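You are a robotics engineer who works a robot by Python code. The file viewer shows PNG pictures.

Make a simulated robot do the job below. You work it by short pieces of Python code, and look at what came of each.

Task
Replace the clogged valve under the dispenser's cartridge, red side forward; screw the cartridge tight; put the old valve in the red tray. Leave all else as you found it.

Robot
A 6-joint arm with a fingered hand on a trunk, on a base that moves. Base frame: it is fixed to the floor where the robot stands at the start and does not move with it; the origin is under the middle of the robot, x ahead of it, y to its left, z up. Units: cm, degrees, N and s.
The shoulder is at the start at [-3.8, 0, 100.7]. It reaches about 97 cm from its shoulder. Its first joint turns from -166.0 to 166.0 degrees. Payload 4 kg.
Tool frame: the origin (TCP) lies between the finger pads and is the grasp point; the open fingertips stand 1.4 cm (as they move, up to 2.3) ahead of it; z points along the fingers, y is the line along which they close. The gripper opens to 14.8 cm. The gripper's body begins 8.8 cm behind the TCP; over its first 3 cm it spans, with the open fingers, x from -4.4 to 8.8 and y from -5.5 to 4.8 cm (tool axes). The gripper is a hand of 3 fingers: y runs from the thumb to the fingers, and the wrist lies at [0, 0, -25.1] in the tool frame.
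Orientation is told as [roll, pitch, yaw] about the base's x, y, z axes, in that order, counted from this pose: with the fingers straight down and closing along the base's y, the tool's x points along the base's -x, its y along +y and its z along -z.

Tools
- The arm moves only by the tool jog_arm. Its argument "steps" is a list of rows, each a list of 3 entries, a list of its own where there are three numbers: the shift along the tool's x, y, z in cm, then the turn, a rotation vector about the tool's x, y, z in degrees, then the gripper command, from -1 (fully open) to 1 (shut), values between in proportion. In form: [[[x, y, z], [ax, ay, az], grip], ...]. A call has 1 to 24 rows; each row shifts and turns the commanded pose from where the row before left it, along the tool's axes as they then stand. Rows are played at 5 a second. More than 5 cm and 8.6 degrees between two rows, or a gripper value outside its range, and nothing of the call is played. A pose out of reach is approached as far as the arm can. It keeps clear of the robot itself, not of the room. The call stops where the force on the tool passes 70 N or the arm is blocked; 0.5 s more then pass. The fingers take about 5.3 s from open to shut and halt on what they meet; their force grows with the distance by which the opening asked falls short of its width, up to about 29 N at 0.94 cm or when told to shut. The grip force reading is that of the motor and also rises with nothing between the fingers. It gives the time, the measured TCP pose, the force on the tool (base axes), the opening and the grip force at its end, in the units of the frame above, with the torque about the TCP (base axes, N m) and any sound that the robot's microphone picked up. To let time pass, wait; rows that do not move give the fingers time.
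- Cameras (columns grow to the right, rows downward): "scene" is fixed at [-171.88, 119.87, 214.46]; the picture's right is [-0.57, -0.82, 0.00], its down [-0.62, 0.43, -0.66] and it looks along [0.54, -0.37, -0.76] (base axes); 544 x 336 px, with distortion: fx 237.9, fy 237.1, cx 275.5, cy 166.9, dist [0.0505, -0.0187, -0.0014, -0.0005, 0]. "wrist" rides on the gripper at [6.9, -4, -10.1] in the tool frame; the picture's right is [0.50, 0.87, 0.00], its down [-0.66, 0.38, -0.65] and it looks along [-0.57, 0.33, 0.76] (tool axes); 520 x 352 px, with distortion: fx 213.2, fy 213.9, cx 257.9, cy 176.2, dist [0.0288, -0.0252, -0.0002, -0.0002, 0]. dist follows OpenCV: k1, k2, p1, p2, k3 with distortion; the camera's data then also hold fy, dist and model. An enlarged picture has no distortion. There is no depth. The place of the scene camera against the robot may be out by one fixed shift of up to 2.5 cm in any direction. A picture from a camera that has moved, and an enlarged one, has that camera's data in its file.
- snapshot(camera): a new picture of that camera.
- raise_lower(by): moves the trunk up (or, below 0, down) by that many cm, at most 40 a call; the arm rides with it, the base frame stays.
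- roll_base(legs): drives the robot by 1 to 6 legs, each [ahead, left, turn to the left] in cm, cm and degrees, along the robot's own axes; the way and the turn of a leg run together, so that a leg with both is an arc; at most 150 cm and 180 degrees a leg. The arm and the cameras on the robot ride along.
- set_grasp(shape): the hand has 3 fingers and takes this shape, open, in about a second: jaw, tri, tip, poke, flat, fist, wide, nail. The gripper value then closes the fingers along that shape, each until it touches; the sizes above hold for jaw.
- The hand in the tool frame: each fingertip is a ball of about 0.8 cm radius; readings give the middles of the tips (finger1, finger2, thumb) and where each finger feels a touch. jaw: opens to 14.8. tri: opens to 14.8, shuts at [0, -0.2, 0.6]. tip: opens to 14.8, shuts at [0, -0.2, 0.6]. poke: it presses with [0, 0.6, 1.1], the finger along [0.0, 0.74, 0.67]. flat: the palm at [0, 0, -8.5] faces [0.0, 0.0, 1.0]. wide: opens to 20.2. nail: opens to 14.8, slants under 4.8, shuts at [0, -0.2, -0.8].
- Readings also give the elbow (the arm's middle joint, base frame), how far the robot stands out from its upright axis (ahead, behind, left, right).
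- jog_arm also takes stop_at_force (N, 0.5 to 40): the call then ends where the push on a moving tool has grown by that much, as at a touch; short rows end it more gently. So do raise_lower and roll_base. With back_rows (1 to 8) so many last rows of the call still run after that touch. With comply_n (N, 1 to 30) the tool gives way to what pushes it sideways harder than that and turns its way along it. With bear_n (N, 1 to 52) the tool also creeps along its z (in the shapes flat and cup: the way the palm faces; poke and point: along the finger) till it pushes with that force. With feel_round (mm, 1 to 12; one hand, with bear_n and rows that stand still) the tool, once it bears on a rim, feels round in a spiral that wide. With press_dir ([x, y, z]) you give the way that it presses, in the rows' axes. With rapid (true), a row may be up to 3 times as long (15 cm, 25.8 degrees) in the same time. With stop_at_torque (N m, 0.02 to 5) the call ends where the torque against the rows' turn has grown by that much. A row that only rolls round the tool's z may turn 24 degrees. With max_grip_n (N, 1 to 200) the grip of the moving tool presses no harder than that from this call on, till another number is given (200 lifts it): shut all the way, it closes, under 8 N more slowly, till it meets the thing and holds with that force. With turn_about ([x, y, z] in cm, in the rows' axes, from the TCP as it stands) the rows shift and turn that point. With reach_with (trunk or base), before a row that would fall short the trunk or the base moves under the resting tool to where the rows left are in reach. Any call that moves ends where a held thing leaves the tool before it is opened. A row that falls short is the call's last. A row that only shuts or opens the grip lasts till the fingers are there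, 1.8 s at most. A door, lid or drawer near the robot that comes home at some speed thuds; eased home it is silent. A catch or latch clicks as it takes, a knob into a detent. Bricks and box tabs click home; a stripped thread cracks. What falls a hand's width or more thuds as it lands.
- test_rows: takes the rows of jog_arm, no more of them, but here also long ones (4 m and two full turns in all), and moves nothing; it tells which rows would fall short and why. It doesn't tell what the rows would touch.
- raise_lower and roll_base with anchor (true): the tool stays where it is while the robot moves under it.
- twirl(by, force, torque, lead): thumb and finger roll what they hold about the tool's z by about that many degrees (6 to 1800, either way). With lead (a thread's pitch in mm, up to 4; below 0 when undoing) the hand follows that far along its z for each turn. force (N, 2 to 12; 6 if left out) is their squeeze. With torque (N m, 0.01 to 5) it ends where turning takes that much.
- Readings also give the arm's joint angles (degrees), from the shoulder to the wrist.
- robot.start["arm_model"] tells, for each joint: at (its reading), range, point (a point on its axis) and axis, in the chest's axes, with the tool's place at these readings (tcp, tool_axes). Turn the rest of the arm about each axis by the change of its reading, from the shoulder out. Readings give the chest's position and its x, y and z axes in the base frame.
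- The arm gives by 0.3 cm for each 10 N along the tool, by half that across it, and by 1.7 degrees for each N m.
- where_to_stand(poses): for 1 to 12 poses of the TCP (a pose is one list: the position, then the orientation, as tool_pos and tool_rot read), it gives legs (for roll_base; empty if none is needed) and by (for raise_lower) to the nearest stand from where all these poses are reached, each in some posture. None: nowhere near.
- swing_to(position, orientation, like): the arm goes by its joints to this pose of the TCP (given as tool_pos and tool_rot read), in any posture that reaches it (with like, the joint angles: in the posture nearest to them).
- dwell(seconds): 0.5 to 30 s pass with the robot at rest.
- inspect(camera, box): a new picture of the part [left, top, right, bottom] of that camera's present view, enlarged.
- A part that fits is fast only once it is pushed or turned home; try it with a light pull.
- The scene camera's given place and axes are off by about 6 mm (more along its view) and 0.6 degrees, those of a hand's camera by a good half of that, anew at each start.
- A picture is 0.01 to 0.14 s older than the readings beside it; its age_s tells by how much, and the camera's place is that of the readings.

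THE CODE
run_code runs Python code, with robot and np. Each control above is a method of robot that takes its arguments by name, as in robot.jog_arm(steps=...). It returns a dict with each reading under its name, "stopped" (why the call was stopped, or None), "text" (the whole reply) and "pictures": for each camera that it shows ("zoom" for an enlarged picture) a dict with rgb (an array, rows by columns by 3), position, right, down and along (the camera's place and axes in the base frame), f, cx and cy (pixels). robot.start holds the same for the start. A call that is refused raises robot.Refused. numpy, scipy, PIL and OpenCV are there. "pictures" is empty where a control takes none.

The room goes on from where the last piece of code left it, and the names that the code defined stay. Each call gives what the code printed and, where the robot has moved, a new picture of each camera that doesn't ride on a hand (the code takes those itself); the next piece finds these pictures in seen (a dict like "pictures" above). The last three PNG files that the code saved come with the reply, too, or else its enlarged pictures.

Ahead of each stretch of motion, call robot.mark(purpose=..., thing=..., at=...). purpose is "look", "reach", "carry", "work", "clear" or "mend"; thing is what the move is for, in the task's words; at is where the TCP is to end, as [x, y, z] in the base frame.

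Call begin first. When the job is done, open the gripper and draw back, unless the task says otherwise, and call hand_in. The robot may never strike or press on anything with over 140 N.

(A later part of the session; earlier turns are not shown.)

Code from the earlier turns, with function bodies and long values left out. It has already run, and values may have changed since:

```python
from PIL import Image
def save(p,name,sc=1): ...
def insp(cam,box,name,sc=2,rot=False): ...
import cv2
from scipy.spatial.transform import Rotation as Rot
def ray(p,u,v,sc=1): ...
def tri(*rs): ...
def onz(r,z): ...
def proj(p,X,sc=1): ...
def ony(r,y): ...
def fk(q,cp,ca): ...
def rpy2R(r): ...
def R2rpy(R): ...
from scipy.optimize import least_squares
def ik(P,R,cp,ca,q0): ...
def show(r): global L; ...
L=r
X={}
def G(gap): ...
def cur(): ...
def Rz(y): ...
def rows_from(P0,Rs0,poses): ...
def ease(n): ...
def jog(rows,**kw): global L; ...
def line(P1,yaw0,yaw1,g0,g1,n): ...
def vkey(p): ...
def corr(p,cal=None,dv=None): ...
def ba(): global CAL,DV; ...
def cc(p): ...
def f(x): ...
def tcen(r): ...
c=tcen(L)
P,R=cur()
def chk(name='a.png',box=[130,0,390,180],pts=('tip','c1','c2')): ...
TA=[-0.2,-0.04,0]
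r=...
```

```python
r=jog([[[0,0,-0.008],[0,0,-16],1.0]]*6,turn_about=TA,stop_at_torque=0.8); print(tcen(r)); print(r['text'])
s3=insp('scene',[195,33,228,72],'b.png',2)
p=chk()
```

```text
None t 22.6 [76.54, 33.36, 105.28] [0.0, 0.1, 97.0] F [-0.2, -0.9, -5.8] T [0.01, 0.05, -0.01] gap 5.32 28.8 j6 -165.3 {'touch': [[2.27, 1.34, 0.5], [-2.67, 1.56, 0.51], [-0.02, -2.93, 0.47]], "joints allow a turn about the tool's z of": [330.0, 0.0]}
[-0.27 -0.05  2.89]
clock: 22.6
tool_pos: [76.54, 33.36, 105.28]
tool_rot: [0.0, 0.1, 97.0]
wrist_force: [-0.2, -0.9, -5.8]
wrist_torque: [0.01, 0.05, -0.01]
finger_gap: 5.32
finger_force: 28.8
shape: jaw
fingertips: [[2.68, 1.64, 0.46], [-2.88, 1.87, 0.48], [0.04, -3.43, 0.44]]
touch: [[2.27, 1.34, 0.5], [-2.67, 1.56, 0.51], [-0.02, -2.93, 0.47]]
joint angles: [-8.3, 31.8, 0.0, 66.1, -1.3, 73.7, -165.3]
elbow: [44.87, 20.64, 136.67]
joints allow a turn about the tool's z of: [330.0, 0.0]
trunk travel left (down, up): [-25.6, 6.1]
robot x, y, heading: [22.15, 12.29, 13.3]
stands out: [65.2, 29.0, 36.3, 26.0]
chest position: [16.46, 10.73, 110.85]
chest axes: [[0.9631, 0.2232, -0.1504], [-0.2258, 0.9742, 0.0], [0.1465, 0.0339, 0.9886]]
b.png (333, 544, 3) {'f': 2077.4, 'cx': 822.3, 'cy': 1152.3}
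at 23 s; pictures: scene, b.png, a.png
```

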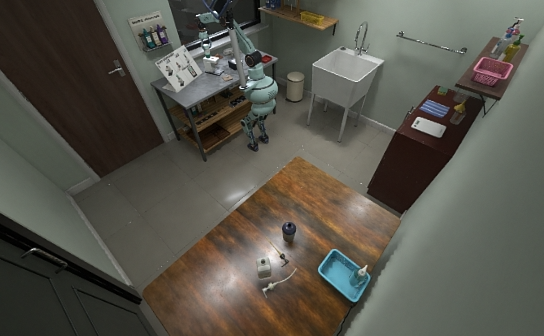

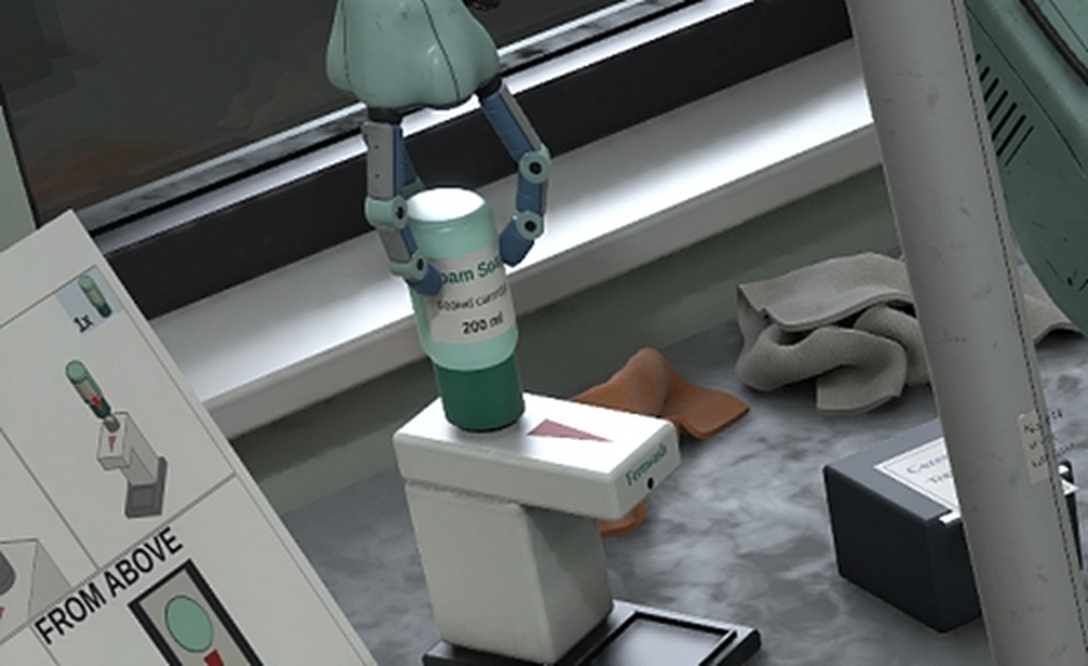

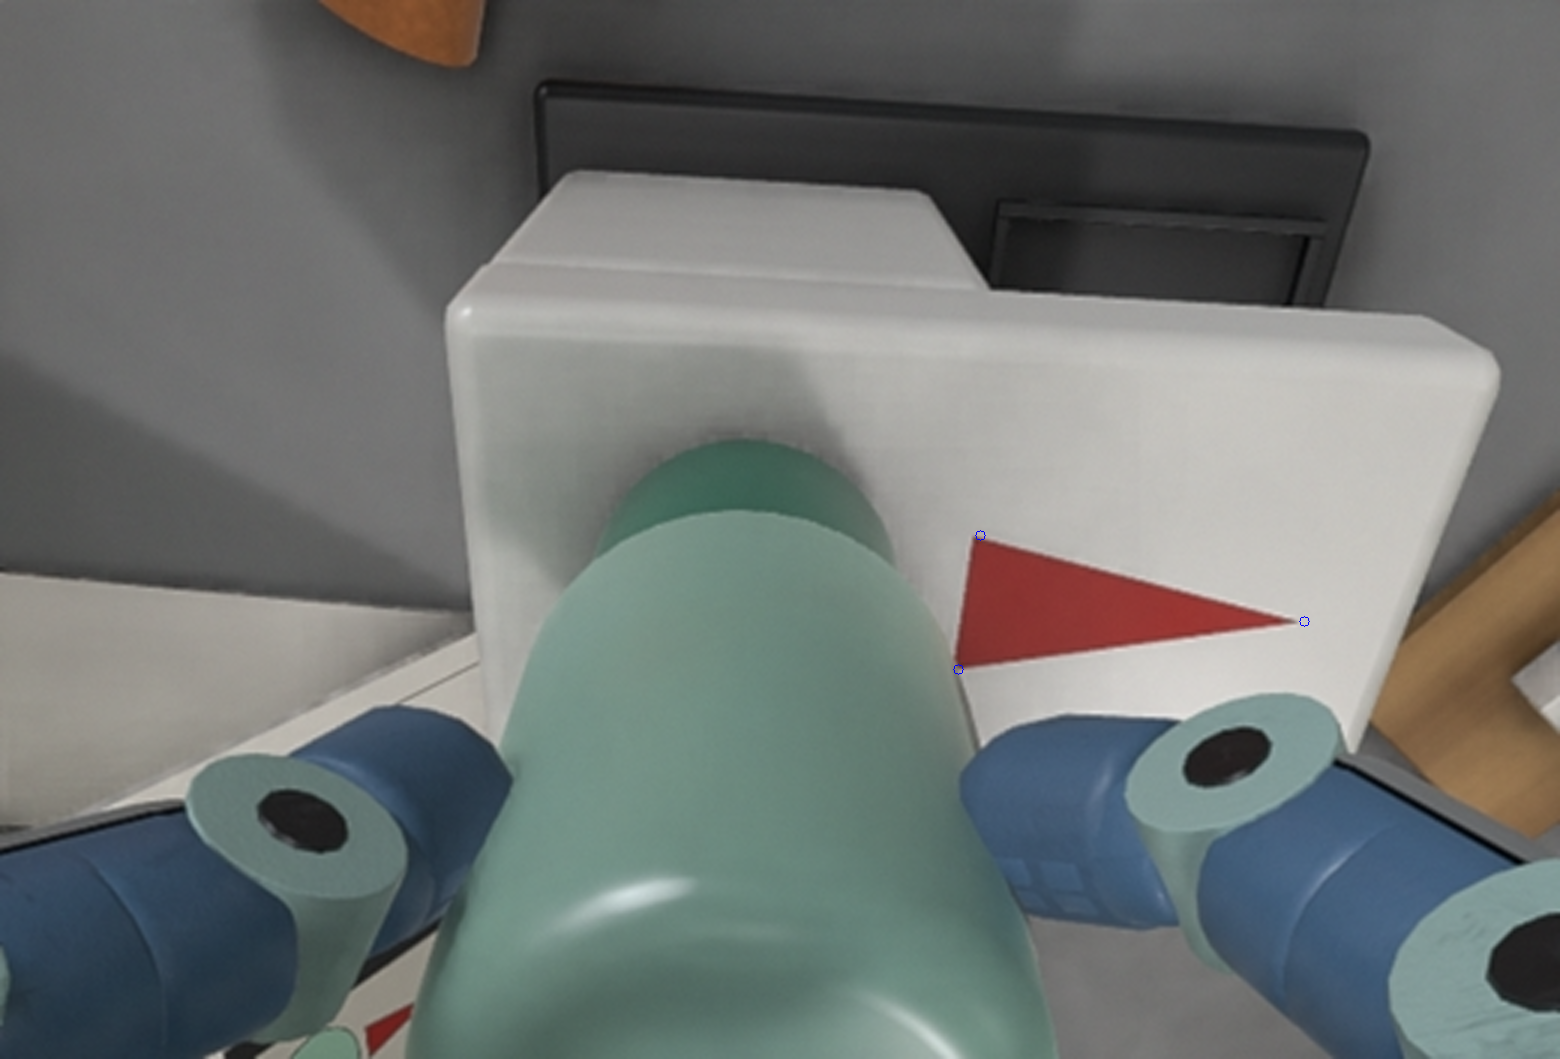

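```python
UN=[329.0]
AX=np.array([76.65,33.47])
P,R=cur()
rows=[[[0,0,0],[0,0,0],G(7.4)]]+line([AX[0],AX[1],105.2],97,-230,G(7.4),G(7.4),16)
r=jog(rows)
P,R=cur()
r=jog([[[0,0,0],[0,0,0],G(6.2)],[[0,0,0],[0,0,0],1.0],[[0,0,0],[0,0,0],1.0]]); c=tcen(r); P,R=cur(); print(c,P+R@[c[0],c[1],0]); G2=dict(r)
```

```text
None t 28.1 [76.58, 33.49, 105.25] [-0.1, 0.2, 130.0] F [-0.6, -0.3, -0.1] T [0.04, 0.01, 0.04] gap 7.51 0.1 j6 161.7 {"joints allow a turn about the tool's z of": [10.0, -330.0]}
None t 29.7 [76.58, 33.5, 105.2] [-0.1, 0.1, 130.1] F [0.7, 0.5, 0.1] T [0.03, 0.01, 0.02] gap 5.42 29.3 j6 161.7 {'mean force': [-0.17, -0.22, 0.12], 'touch': [[2.47, 1.56, 0.59], [-2.42, 1.38, 0.55], [0.12, -2.94, 0.48]], "joints allow a turn about the tool's z of": [10.0, -330.0]}
[ 0.08 -0.06  2.88] [ 76.68  33.47 105.2 ]
at 30 s; pictures: scene
```

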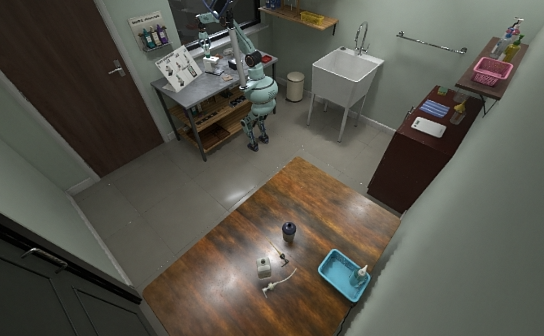

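```python
TA=[0.05,-0.05,0]; tot=0
extra=0.13
for k in range(5):
    dz=(0.35*65/360+extra)/4
    r=jog([[[0,0,-dz],[0,0,-16.25],1.0]]*4,turn_about=TA,stop_at_torque=0.8); tot+=65
    fz=r['wrist_force'][2]
    print(tot,tcen(r))
    if r['stopped'] or np.linalg.norm(r['wrist_force'])>13: break
    if fz>-3.6 and (k>0): break
    extra=float(np.clip((7+fz)*0.025,-0.05,0.15))
s3=insp('scene',[195,33,228,72],'b.png',2)
```

```text
None t 31.0 [76.58, 33.54, 105.27] [0.0, 0.1, -164.6] F [-0.6, -0.6, -2.5] T [0.03, 0.05, -0.07] gap 5.41 28.8 j6 96.3 {'touch': [[2.53, 1.54, 0.48], [-2.45, 1.4, 0.5], [0.07, -2.89, 0.47]], "joints allow a turn about the tool's z of": [70.0, -270.0]}
65 [0.08 0.   2.89]
None t 32.1 [76.71, 33.43, 105.44] [0.0, 0.1, -100.0] F [-1.0, 0.5, -4.3] T [-0.02, 0.06, -0.01] gap 5.41 28.5 j6 31.6 {'touch': [[2.52, 1.47, 0.45], [-2.41, 1.4, 0.5], [0.01, -2.88, 0.51]], "joints allow a turn about the tool's z of": [140.0, -200.0]}
130 [ 0.08 -0.02  2.86]
None t 33.3 [76.66, 33.45, 105.46] [-0.2, -0.2, -34.7] F [-2.6, -0.1, -4.7] T [0.0, 0.1, -0.02] gap 5.41 28.8 j6 -33.2 {'touch': [[2.48, 1.4, 0.44], [-2.41, 1.4, 0.5], [0.08, -2.93, 0.54]], "joints allow a turn about the tool's z of": [200.0, -140.0]}
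195 [ 0.03 -0.07  2.86]
None t 34.6 [76.75, 33.54, 105.66] [0.1, -0.2, 30.0] F [-1.8, -1.2, -8.6] T [-0.08, 0.05, -0.03] gap 5.38 28.6 j6 -98.4 {'touch': [[2.45, 1.39, 0.53], [-2.36, 1.44, 0.5], [0.21, -2.9, 0.44]], "joints allow a turn about the tool's z of": [270.0, -70.0]}
260 [ 0.03 -0.08  2.83]
None t 35.9 [76.67, 33.55, 105.58] [-0.2, 0.1, 95.0] F [0.4, 2.1, -9.0] T [0.0, -0.02, 0.01] gap 5.39 28.8 j6 -163.1 {'touch': [[2.39, 1.48, 0.47], [-2.4, 1.55, 0.48], [0.06, -2.88, 0.52]], "joints allow a turn about the tool's z of": [330.0, -10.0]}
325 [-0.03 -0.03  2.85]
b.png (333, 544, 3) {'f': 2077.4, 'cx': 822.3, 'cy': 1152.3}
at 36 s; pictures: scene, b.png
```

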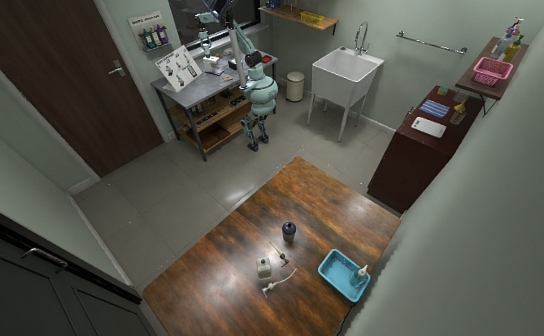

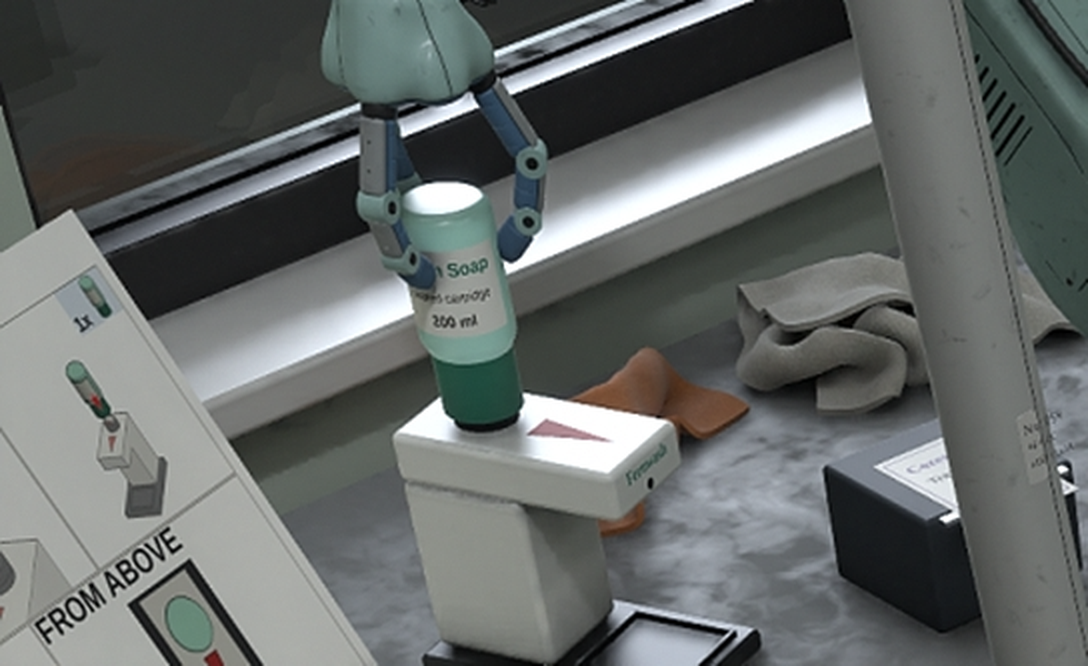

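```python
UN.append(325.0)
AX=np.array([76.68,33.48])
rows=[[[0,0,0.15],[0,0,0],G(7.4)]]+line([AX[0],AX[1],105.58],95,-230,G(7.4),G(7.4),16)+[[[0,0,0],[0,0,0],G(6.2)],[[0,0,0],[0,0,0],1.0],[[0,0,0],[0,0,0],1.0]]
r=jog(rows); c=tcen(r); P,R=cur(); print(c,P+R@[c[0],c[1],0]); G3=dict(r)
TA=[float(c[0]),float(c[1]),0]; tot=0
extra=0.25
for k in range(5):
    dz=(0.36*65/360+extra)/4
    r=jog([[[0,0,-dz],[0,0,-16.25],1.0]]*4,turn_about=TA,stop_at_torque=0.8); tot+=65
    fz=r['wrist_force'][2]
    print(tot,tcen(r))
    if r['stopped'] or np.linalg.norm(r['wrist_force'])>13: break
    if fz>-3.6 and (k>0): break
    extra=float(np.clip((7.5+fz)*0.03,-0.05,0.15))
s3=insp('scene',[195,33,228,72],'b.png',2)
```

```text
None t 41.0 [76.74, 33.5, 105.71] [0.3, -0.1, 130.3] F [0.1, 0.3, -0.1] T [-0.01, -0.02, -0.01] gap 5.58 28.9 j6 161.5 {'mean force': [-0.6, -0.37, -0.09], 'touch': [[2.46, 1.45, 0.5], [-2.43, 1.4, 0.43], [-0.02, -2.83, 0.34]], "joints allow a turn about the tool's z of": [10.0, -330.0]}
[ 0.03 -0.    2.83] [ 76.76  33.48 105.71]
None t 42.3 [76.71, 33.46, 105.9] [0.2, 0.0, -165.1] F [-0.3, 0.7, -4.0] T [0.02, 0.01, -0.04] gap 5.55 28.6 j6 96.9 {'touch': [[2.47, 1.34, 0.44], [-2.41, 1.42, 0.34], [0.01, -2.79, 0.49]], "joints allow a turn about the tool's z of": [70.0, -270.0]}
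65 [0.01 0.01 2.8 ]
None t 43.7 [76.72, 33.48, 106.21] [0.2, -0.1, -99.8] F [-0.6, -0.3, -2.4] T [0.0, 0.02, 0.02] gap 5.55 29.0 j6 31.6 {'touch': [[2.52, 1.34, 0.44], [-2.32, 1.46, 0.38], [0.01, -2.83, 0.4]], "joints allow a turn about the tool's z of": [140.0, -200.0]}
130 [ 0.06 -0.02  2.81]
b.png (333, 544, 3) {'f': 2077.4, 'cx': 822.3, 'cy': 1152.3}
at 44 s; pictures: scene, b.png
```

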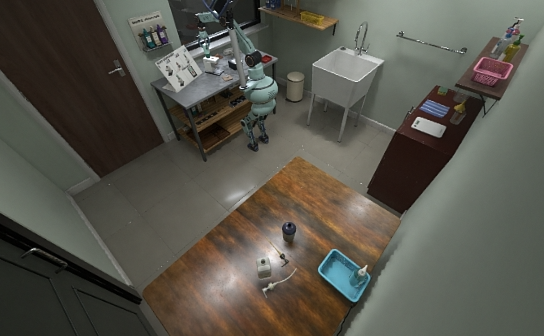

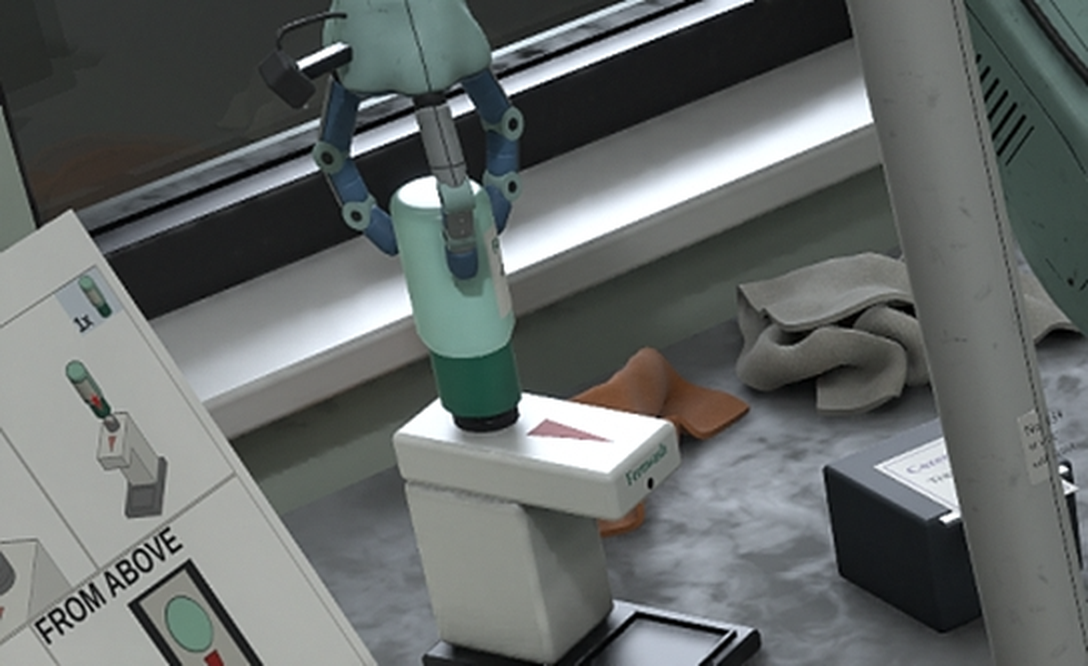

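```python
FREE=dict(L)
robot.mark(purpose='carry',thing="dispenser's cartridge",at=[55,44,89.5])
r=jog([[[0,0,-0.5],[0,0,0],1.0]]*10,stop_at_force=5)
s3=insp('scene',[195,33,228,72],'b.png',2)
p=chk()
w=robot.snapshot(camera='wrist')['pictures']['wrist']; save(w,'c.png',2)
```

```text
None t 46.1 [76.81, 33.49, 111.11] [0.3, -0.1, -100.0] F [-0.9, 0.1, -1.7] T [-0.02, 0.01, 0.01] gap 5.57 29.7 j6 31.6 {'touch': [[2.49, 1.53, 0.46], [-2.48, 1.51, 0.4], [0.03, -2.79, 0.47]], "joints allow a turn about the tool's z of": [140.0, -200.0]}
b.png (333, 544, 3) {'f': 2077.4, 'cx': 822.3, 'cy': 1152.3}
at 46 s; pictures: scene, b.png, a.png, c.png
```

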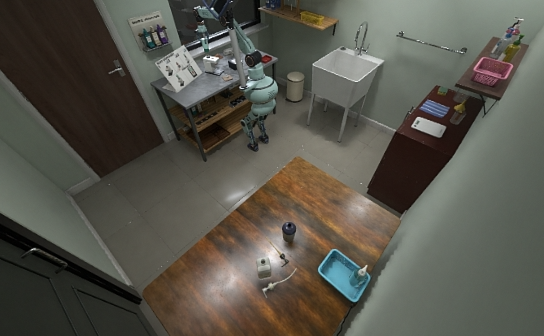

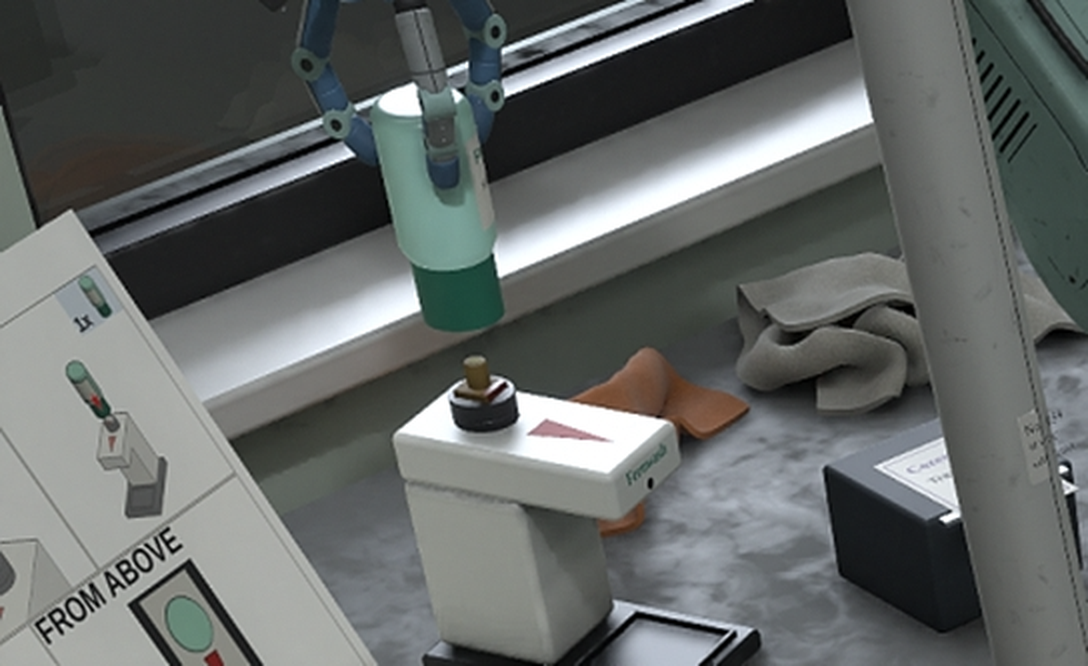

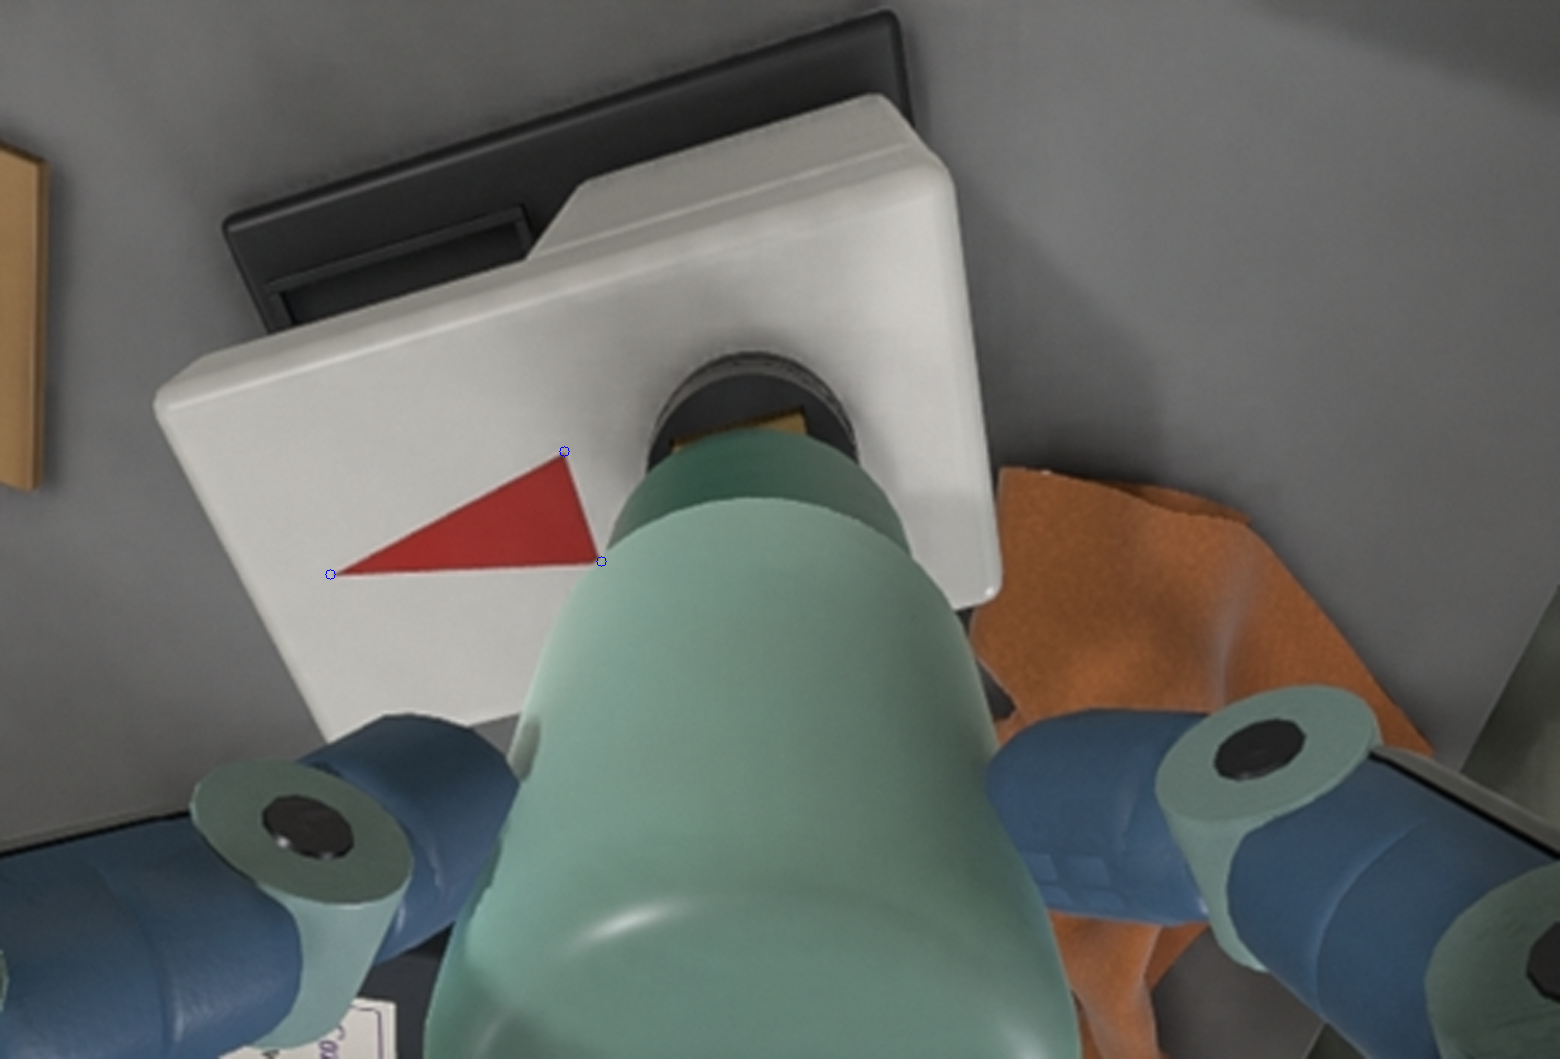

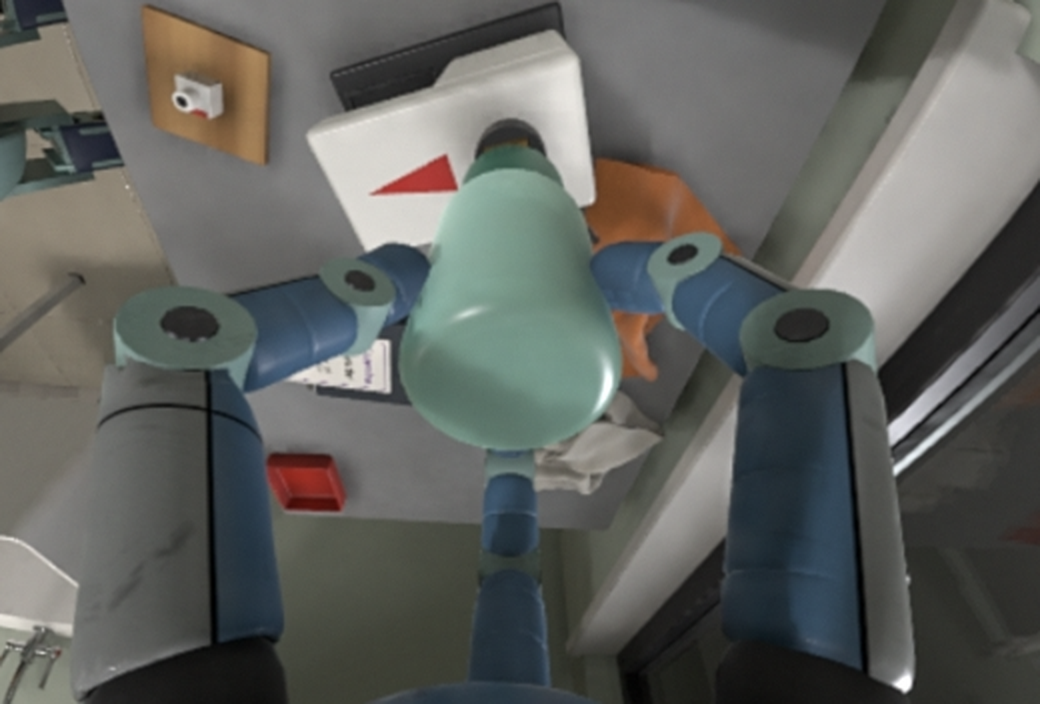

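```python
def bez(pts,yaw0,yaw1,g0,g1,n,Rend=None):
    P0,Rc=cur(); C=[P0]+[np.array(p,float) for p in pts]
    def B(t):
        c=C
        while len(c)>1: c=[a*(1-t)+b*t for a,b in zip(c,c[1:])]
        return c[0]
    ts=np.linspace(0,1,300); Q=np.array([B(t) for t in ts]); s=np.r_[0,np.cumsum(np.linalg.norm(np.diff(Q,axis=0),axis=1))]; s/=s[-1]
    E0=Rot.from_matrix(Rc@Rz(yaw0).T).as_rotvec(); E1=np.zeros(3) if Rend is None else Rot.from_matrix(Rend@Rz(yaw1).T).as_rotvec()
    return rows_from(P0,Rc,[(B(np.interp(e,s,ts)),Rot.from_rotvec(E0*(1-e)+E1*e).as_matrix()@Rz(yaw0+(yaw1-yaw0)*e),g0+(g1-g0)*e) for e in ease(n)])
rows=bez([[57,44,112],[57,44,91.4]],-100,-50,1,1,16)
print(robot.test_rows(steps=rows)['text'])
r=jog(rows)
r=jog([[[0,0,0.15],[0,0,0],1.0]]*16,stop_at_force=2.5); print(r['text'])
s3=insp('scene',[185,40,235,90],'b.png',2)
w4=robot.snapshot(camera='wrist')['pictures']['wrist']; save(w4,'c.png',2)
```

```text
every row is in reach
fingertips at the last pose, as now bent (base frame): [[56.2, 47.3, 91.1], [59.9, 42.8, 91.2], [54.2, 41.9, 91.2]]
None t 49.7 [56.82, 43.94, 91.54] [-0.2, 0.4, -50.1] F [0.2, 0.4, -2.3] T [0.03, 0.01, -0.03] gap 5.57 28.7 j6 5.4 {'touch': [[2.47, 1.54, 0.49], [-2.43, 1.51, 0.4], [0.0, -2.82, 0.41]], "joints allow a turn about the tool's z of": [160.0, -170.0]}
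stopped in row 13: the force on the tool changed by as much as was asked; the commanded pose now lies on the row's line, as far along as the tool got t 52.8 [56.73, 44.0, 90.01] [-0.2, 0.4, -50.1] F [0.2, 0.3, -1.5] T [-0.03, -0.01, 0.02] gap 5.57 28.9 j6 5.6 {'touch': [[2.51, 1.55, 0.49], [-2.43, 1.55, 0.55], [-0.03, -2.83, 0.38]], "joints allow a turn about the tool's z of": [160.0, -170.0], 'stopped in row 13': "the force on the tool changed by as much as was asked; the commanded pose now lies on the row's line, as far along as the tool got"}
clock: 52.8
tool_pos: [56.73, 44.0, 90.01]
tool_rot: [-0.2, 0.4, -50.1]
wrist_force: [0.2, 0.3, -1.5]
wrist_torque: [-0.03, -0.01, 0.02]
finger_gap: 5.57
finger_force: 28.9
shape: jaw
fingertips: [[2.88, 1.69, 0.39], [-2.96, 1.78, 0.46], [-0.03, -3.23, 0.44]]
touch: [[2.51, 1.55, 0.49], [-2.43, 1.55, 0.55], [-0.03, -2.83, 0.38]]
joint angles: [-28.4, 27.1, 0.0, 105.2, -5.7, 40.3, 5.6]
elbow: [38.81, 26.04, 139.1]
joints allow a turn about the tool's z of: [160.0, -170.0]
trunk travel left (down, up): [-25.6, 6.1]
robot x, y, heading: [22.16, 12.29, 13.3]
stands out: [47.4, 29.0, 36.4, 26.0]
chest position: [16.46, 10.91, 110.96]
chest axes: [[0.9631, 0.2232, -0.1501], [-0.2258, 0.9742, 0.0], [0.1462, 0.0339, 0.9887]]
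stopped in row 13: the force on the tool changed by as much as was asked; the commanded pose now lies on the row's line, as far along as the tool got
b.png (333, 544, 3) {'f': 1609.3, 'cx': 708.9, 'cy': 847.7}
at 53 s; pictures: scene, b.png, c.png
```

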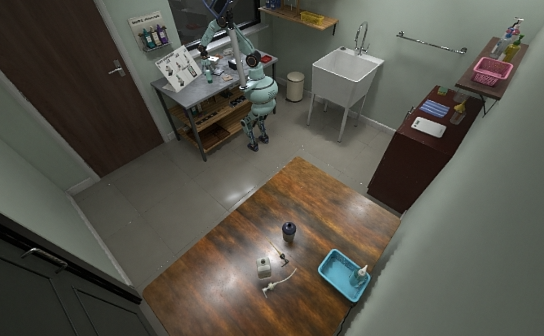

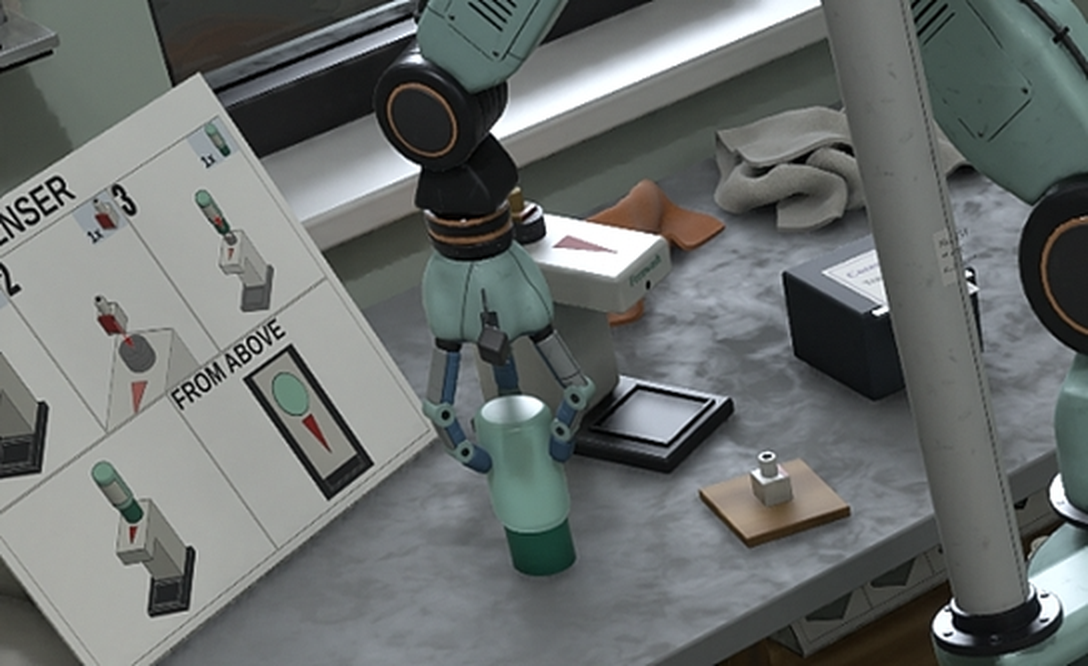

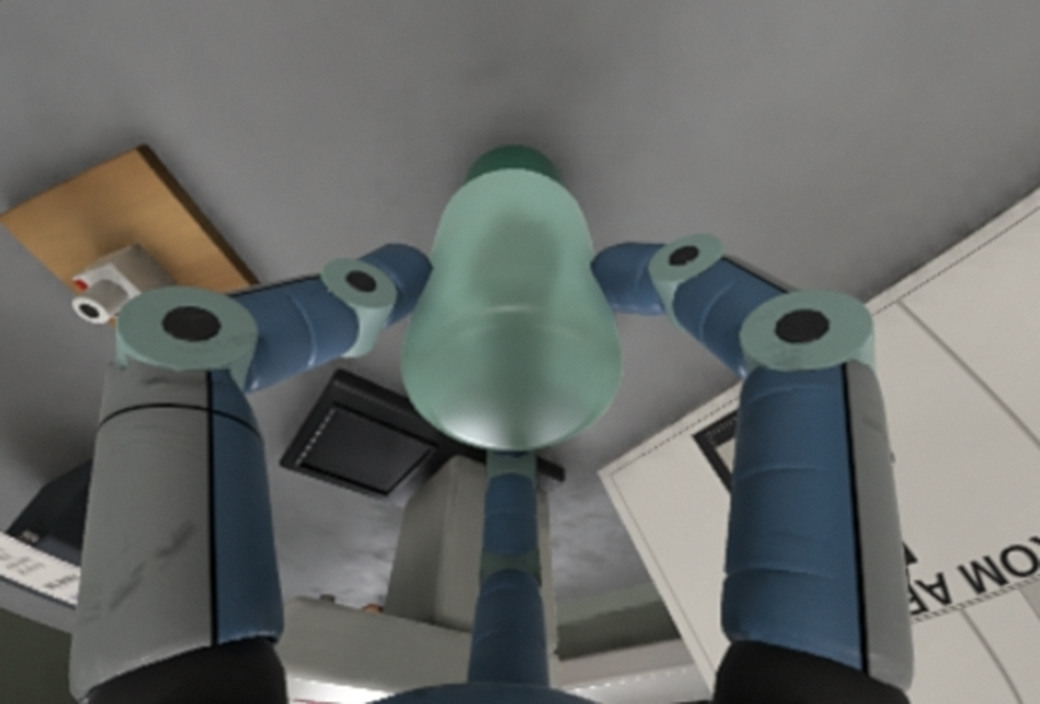

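```python
u1=insp('wrist',[0,65,135,175],'c.png',3)
r=jog([[[0,0,0.1],[0,0,0],1.0]])
if r['wrist_force'][2]>-1.0:
    SET=dict(r)
    robot.mark(purpose='clear',thing="dispenser's cartridge",at=[56.7,44,97])
    r=jog([[[0,0,0],[0,0,0],G(6.3)],[[0,0,0],[0,0,0],G(8)],[[0,0,-1],[0,0,0],G(8)],[[0,0,-2],[0,0,0],G(8)],[[0,0,-2],[0,0,0],G(8)],[[0,0,-1.5],[0,0,0],G(8)]])
    u2=insp('wrist',[130,0,390,180],'a.png',3)
    s3=insp('scene',[185,40,235,90],'b.png',2)
```

```text
c.png (353, 520, 3) {'f': 664.3, 'cx': 864.9, 'cy': 356.7}
None t 53.0 [56.73, 44.01, 90.0] [-0.2, 0.4, -50.1] F [-0.6, 0.1, -0.7] T [-0.02, -0.01, -0.01] gap 5.57 28.7 j6 5.6 {'touch': [[2.49, 1.51, 0.37], [-2.45, 1.46, 0.4], [-0.04, -2.78, 0.42]], "joints allow a turn about the tool's z of": [160.0, -170.0]}
None t 55.4 [56.85, 43.98, 96.58] [0.2, 0.4, -50.0] F [-0.2, 0.0, 0.1] T [0.02, -0.02, 0.01] gap 7.99 0.0 j6 4.9 {"joints allow a turn about the tool's z of": [160.0, -170.0]}
a.png (353, 520, 3) {'f': 420.5, 'cx': 255.6, 'cy': 345.4}
b.png (333, 544, 3) {'f': 1609.3, 'cx': 708.9, 'cy': 847.7}
at 55 s; pictures: scene, c.png, a.png, b.png
```

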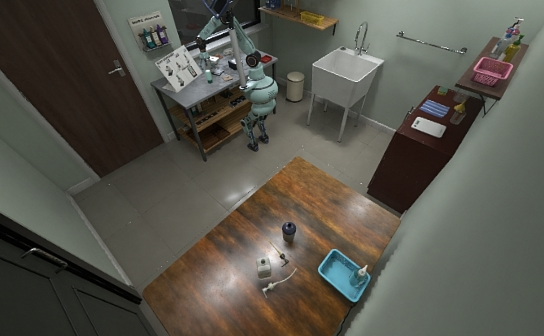

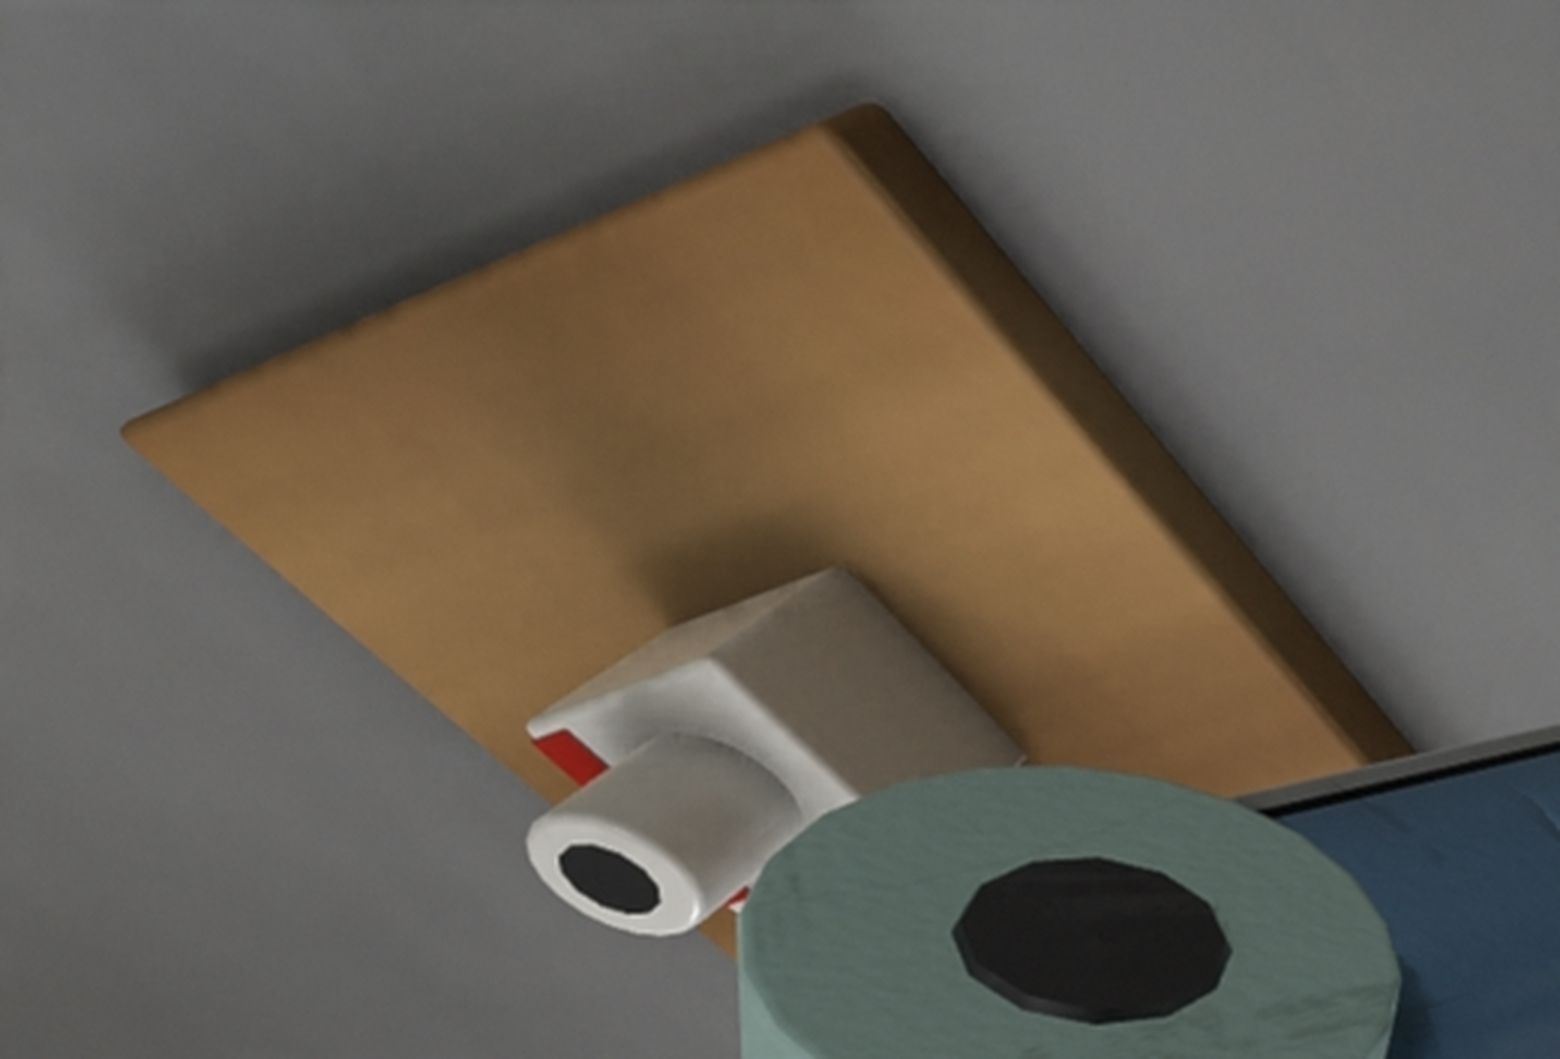

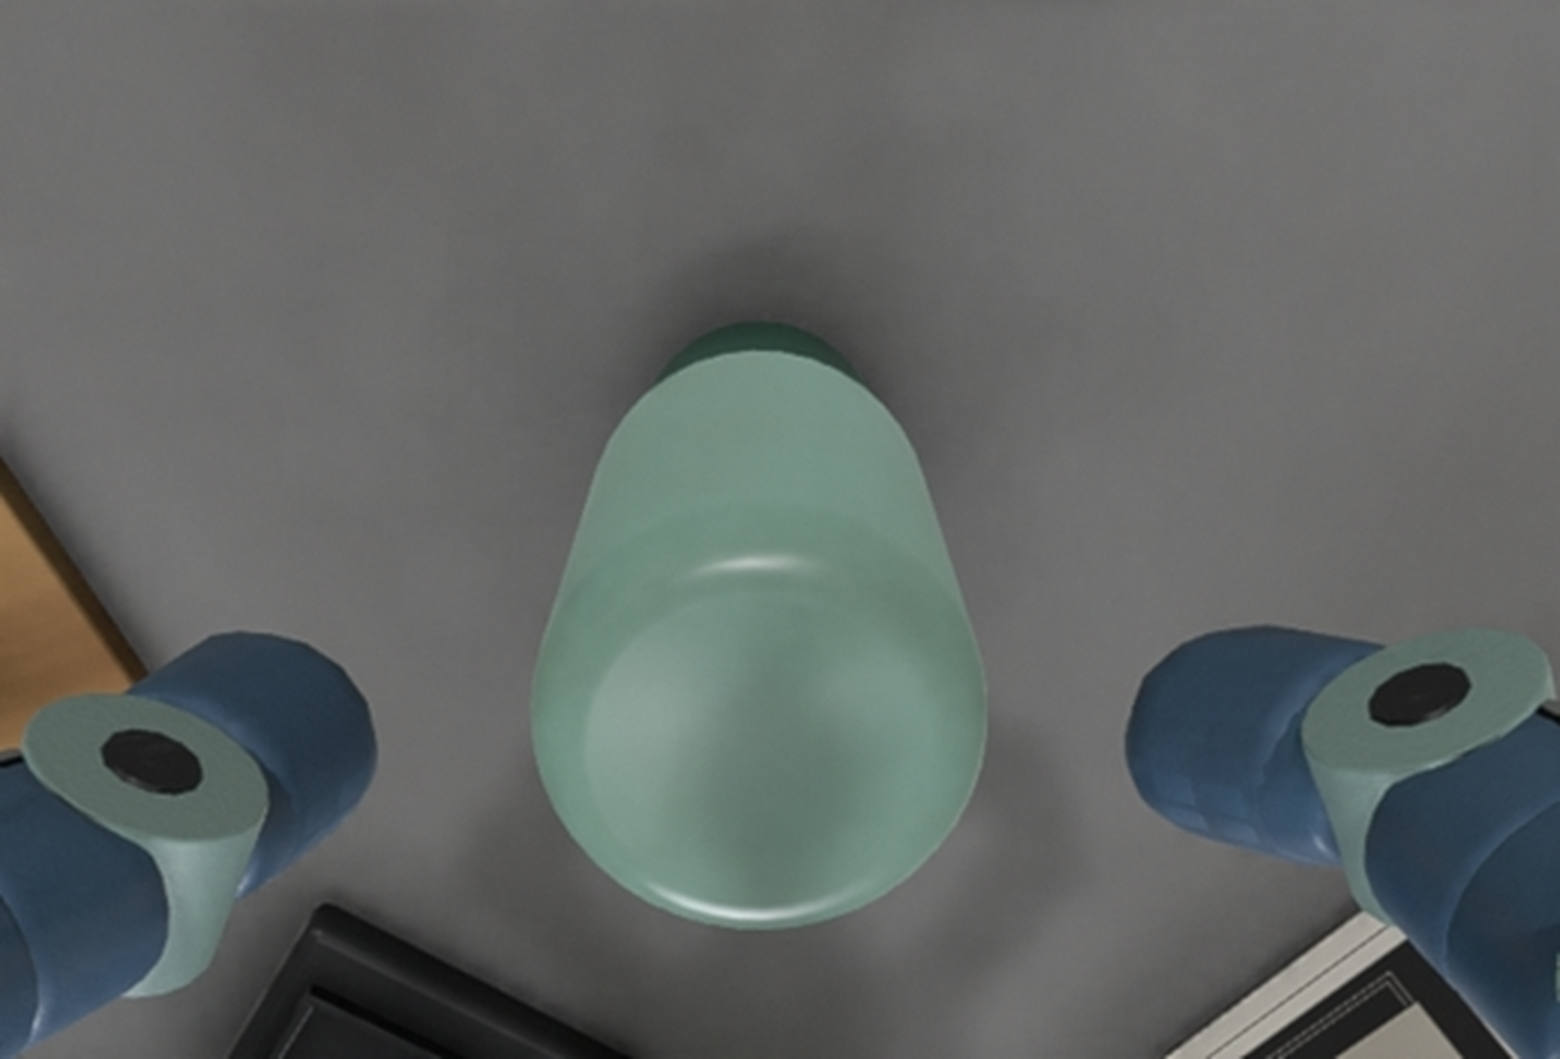

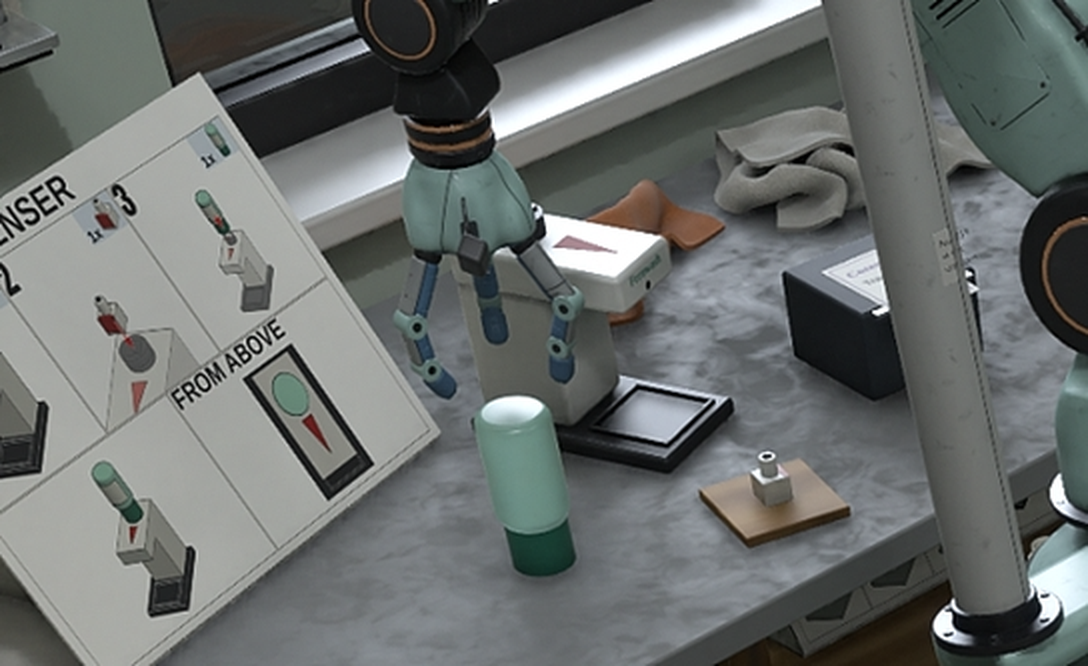

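```python
robot.mark(purpose='reach',thing="old valve",at=[76.68,33.47,99.0])
rows=bez([[58,43.5,106],[72,36,106],[76.68,33.47,103]],-50,4,G(8),G(3.8),12)
print(robot.test_rows(steps=rows)['text'])
r=jog(rows); OV=dict(r)
t1=insp('wrist',[190,40,330,170],'a.png',3)
t2=insp('wrist',[225,95,290,145],'c.png',3)
s3=insp('scene',[198,44,218,64],'b.png',2)
```

```text
every row is in reach
fingertips at the last pose, as now bent (base frame): [[72.3, 35.6, 102.2], [80.5, 36.2, 102.2], [76.9, 28.7, 102.3]]
None t 58.3 [76.53, 33.43, 102.8] [-0.2, 0.3, 4.2] F [0.1, -0.2, 0.4] T [0.01, -0.02, 0.02] gap 3.68 0.1 j6 -72.3 {"joints allow a turn about the tool's z of": [240.0, -100.0]}
a.png (353, 520, 3) {'f': 585.2, 'cx': 254.1, 'cy': 369.8}
c.png (353, 520, 3) {'f': 1519.6, 'cx': 262.9, 'cy': 574.7}
b.png (333, 544, 3) {'f': 3763.3, 'cx': 1323.4, 'cy': 1930.1}
at 58 s; pictures: scene, a.png, c.png, b.png
```

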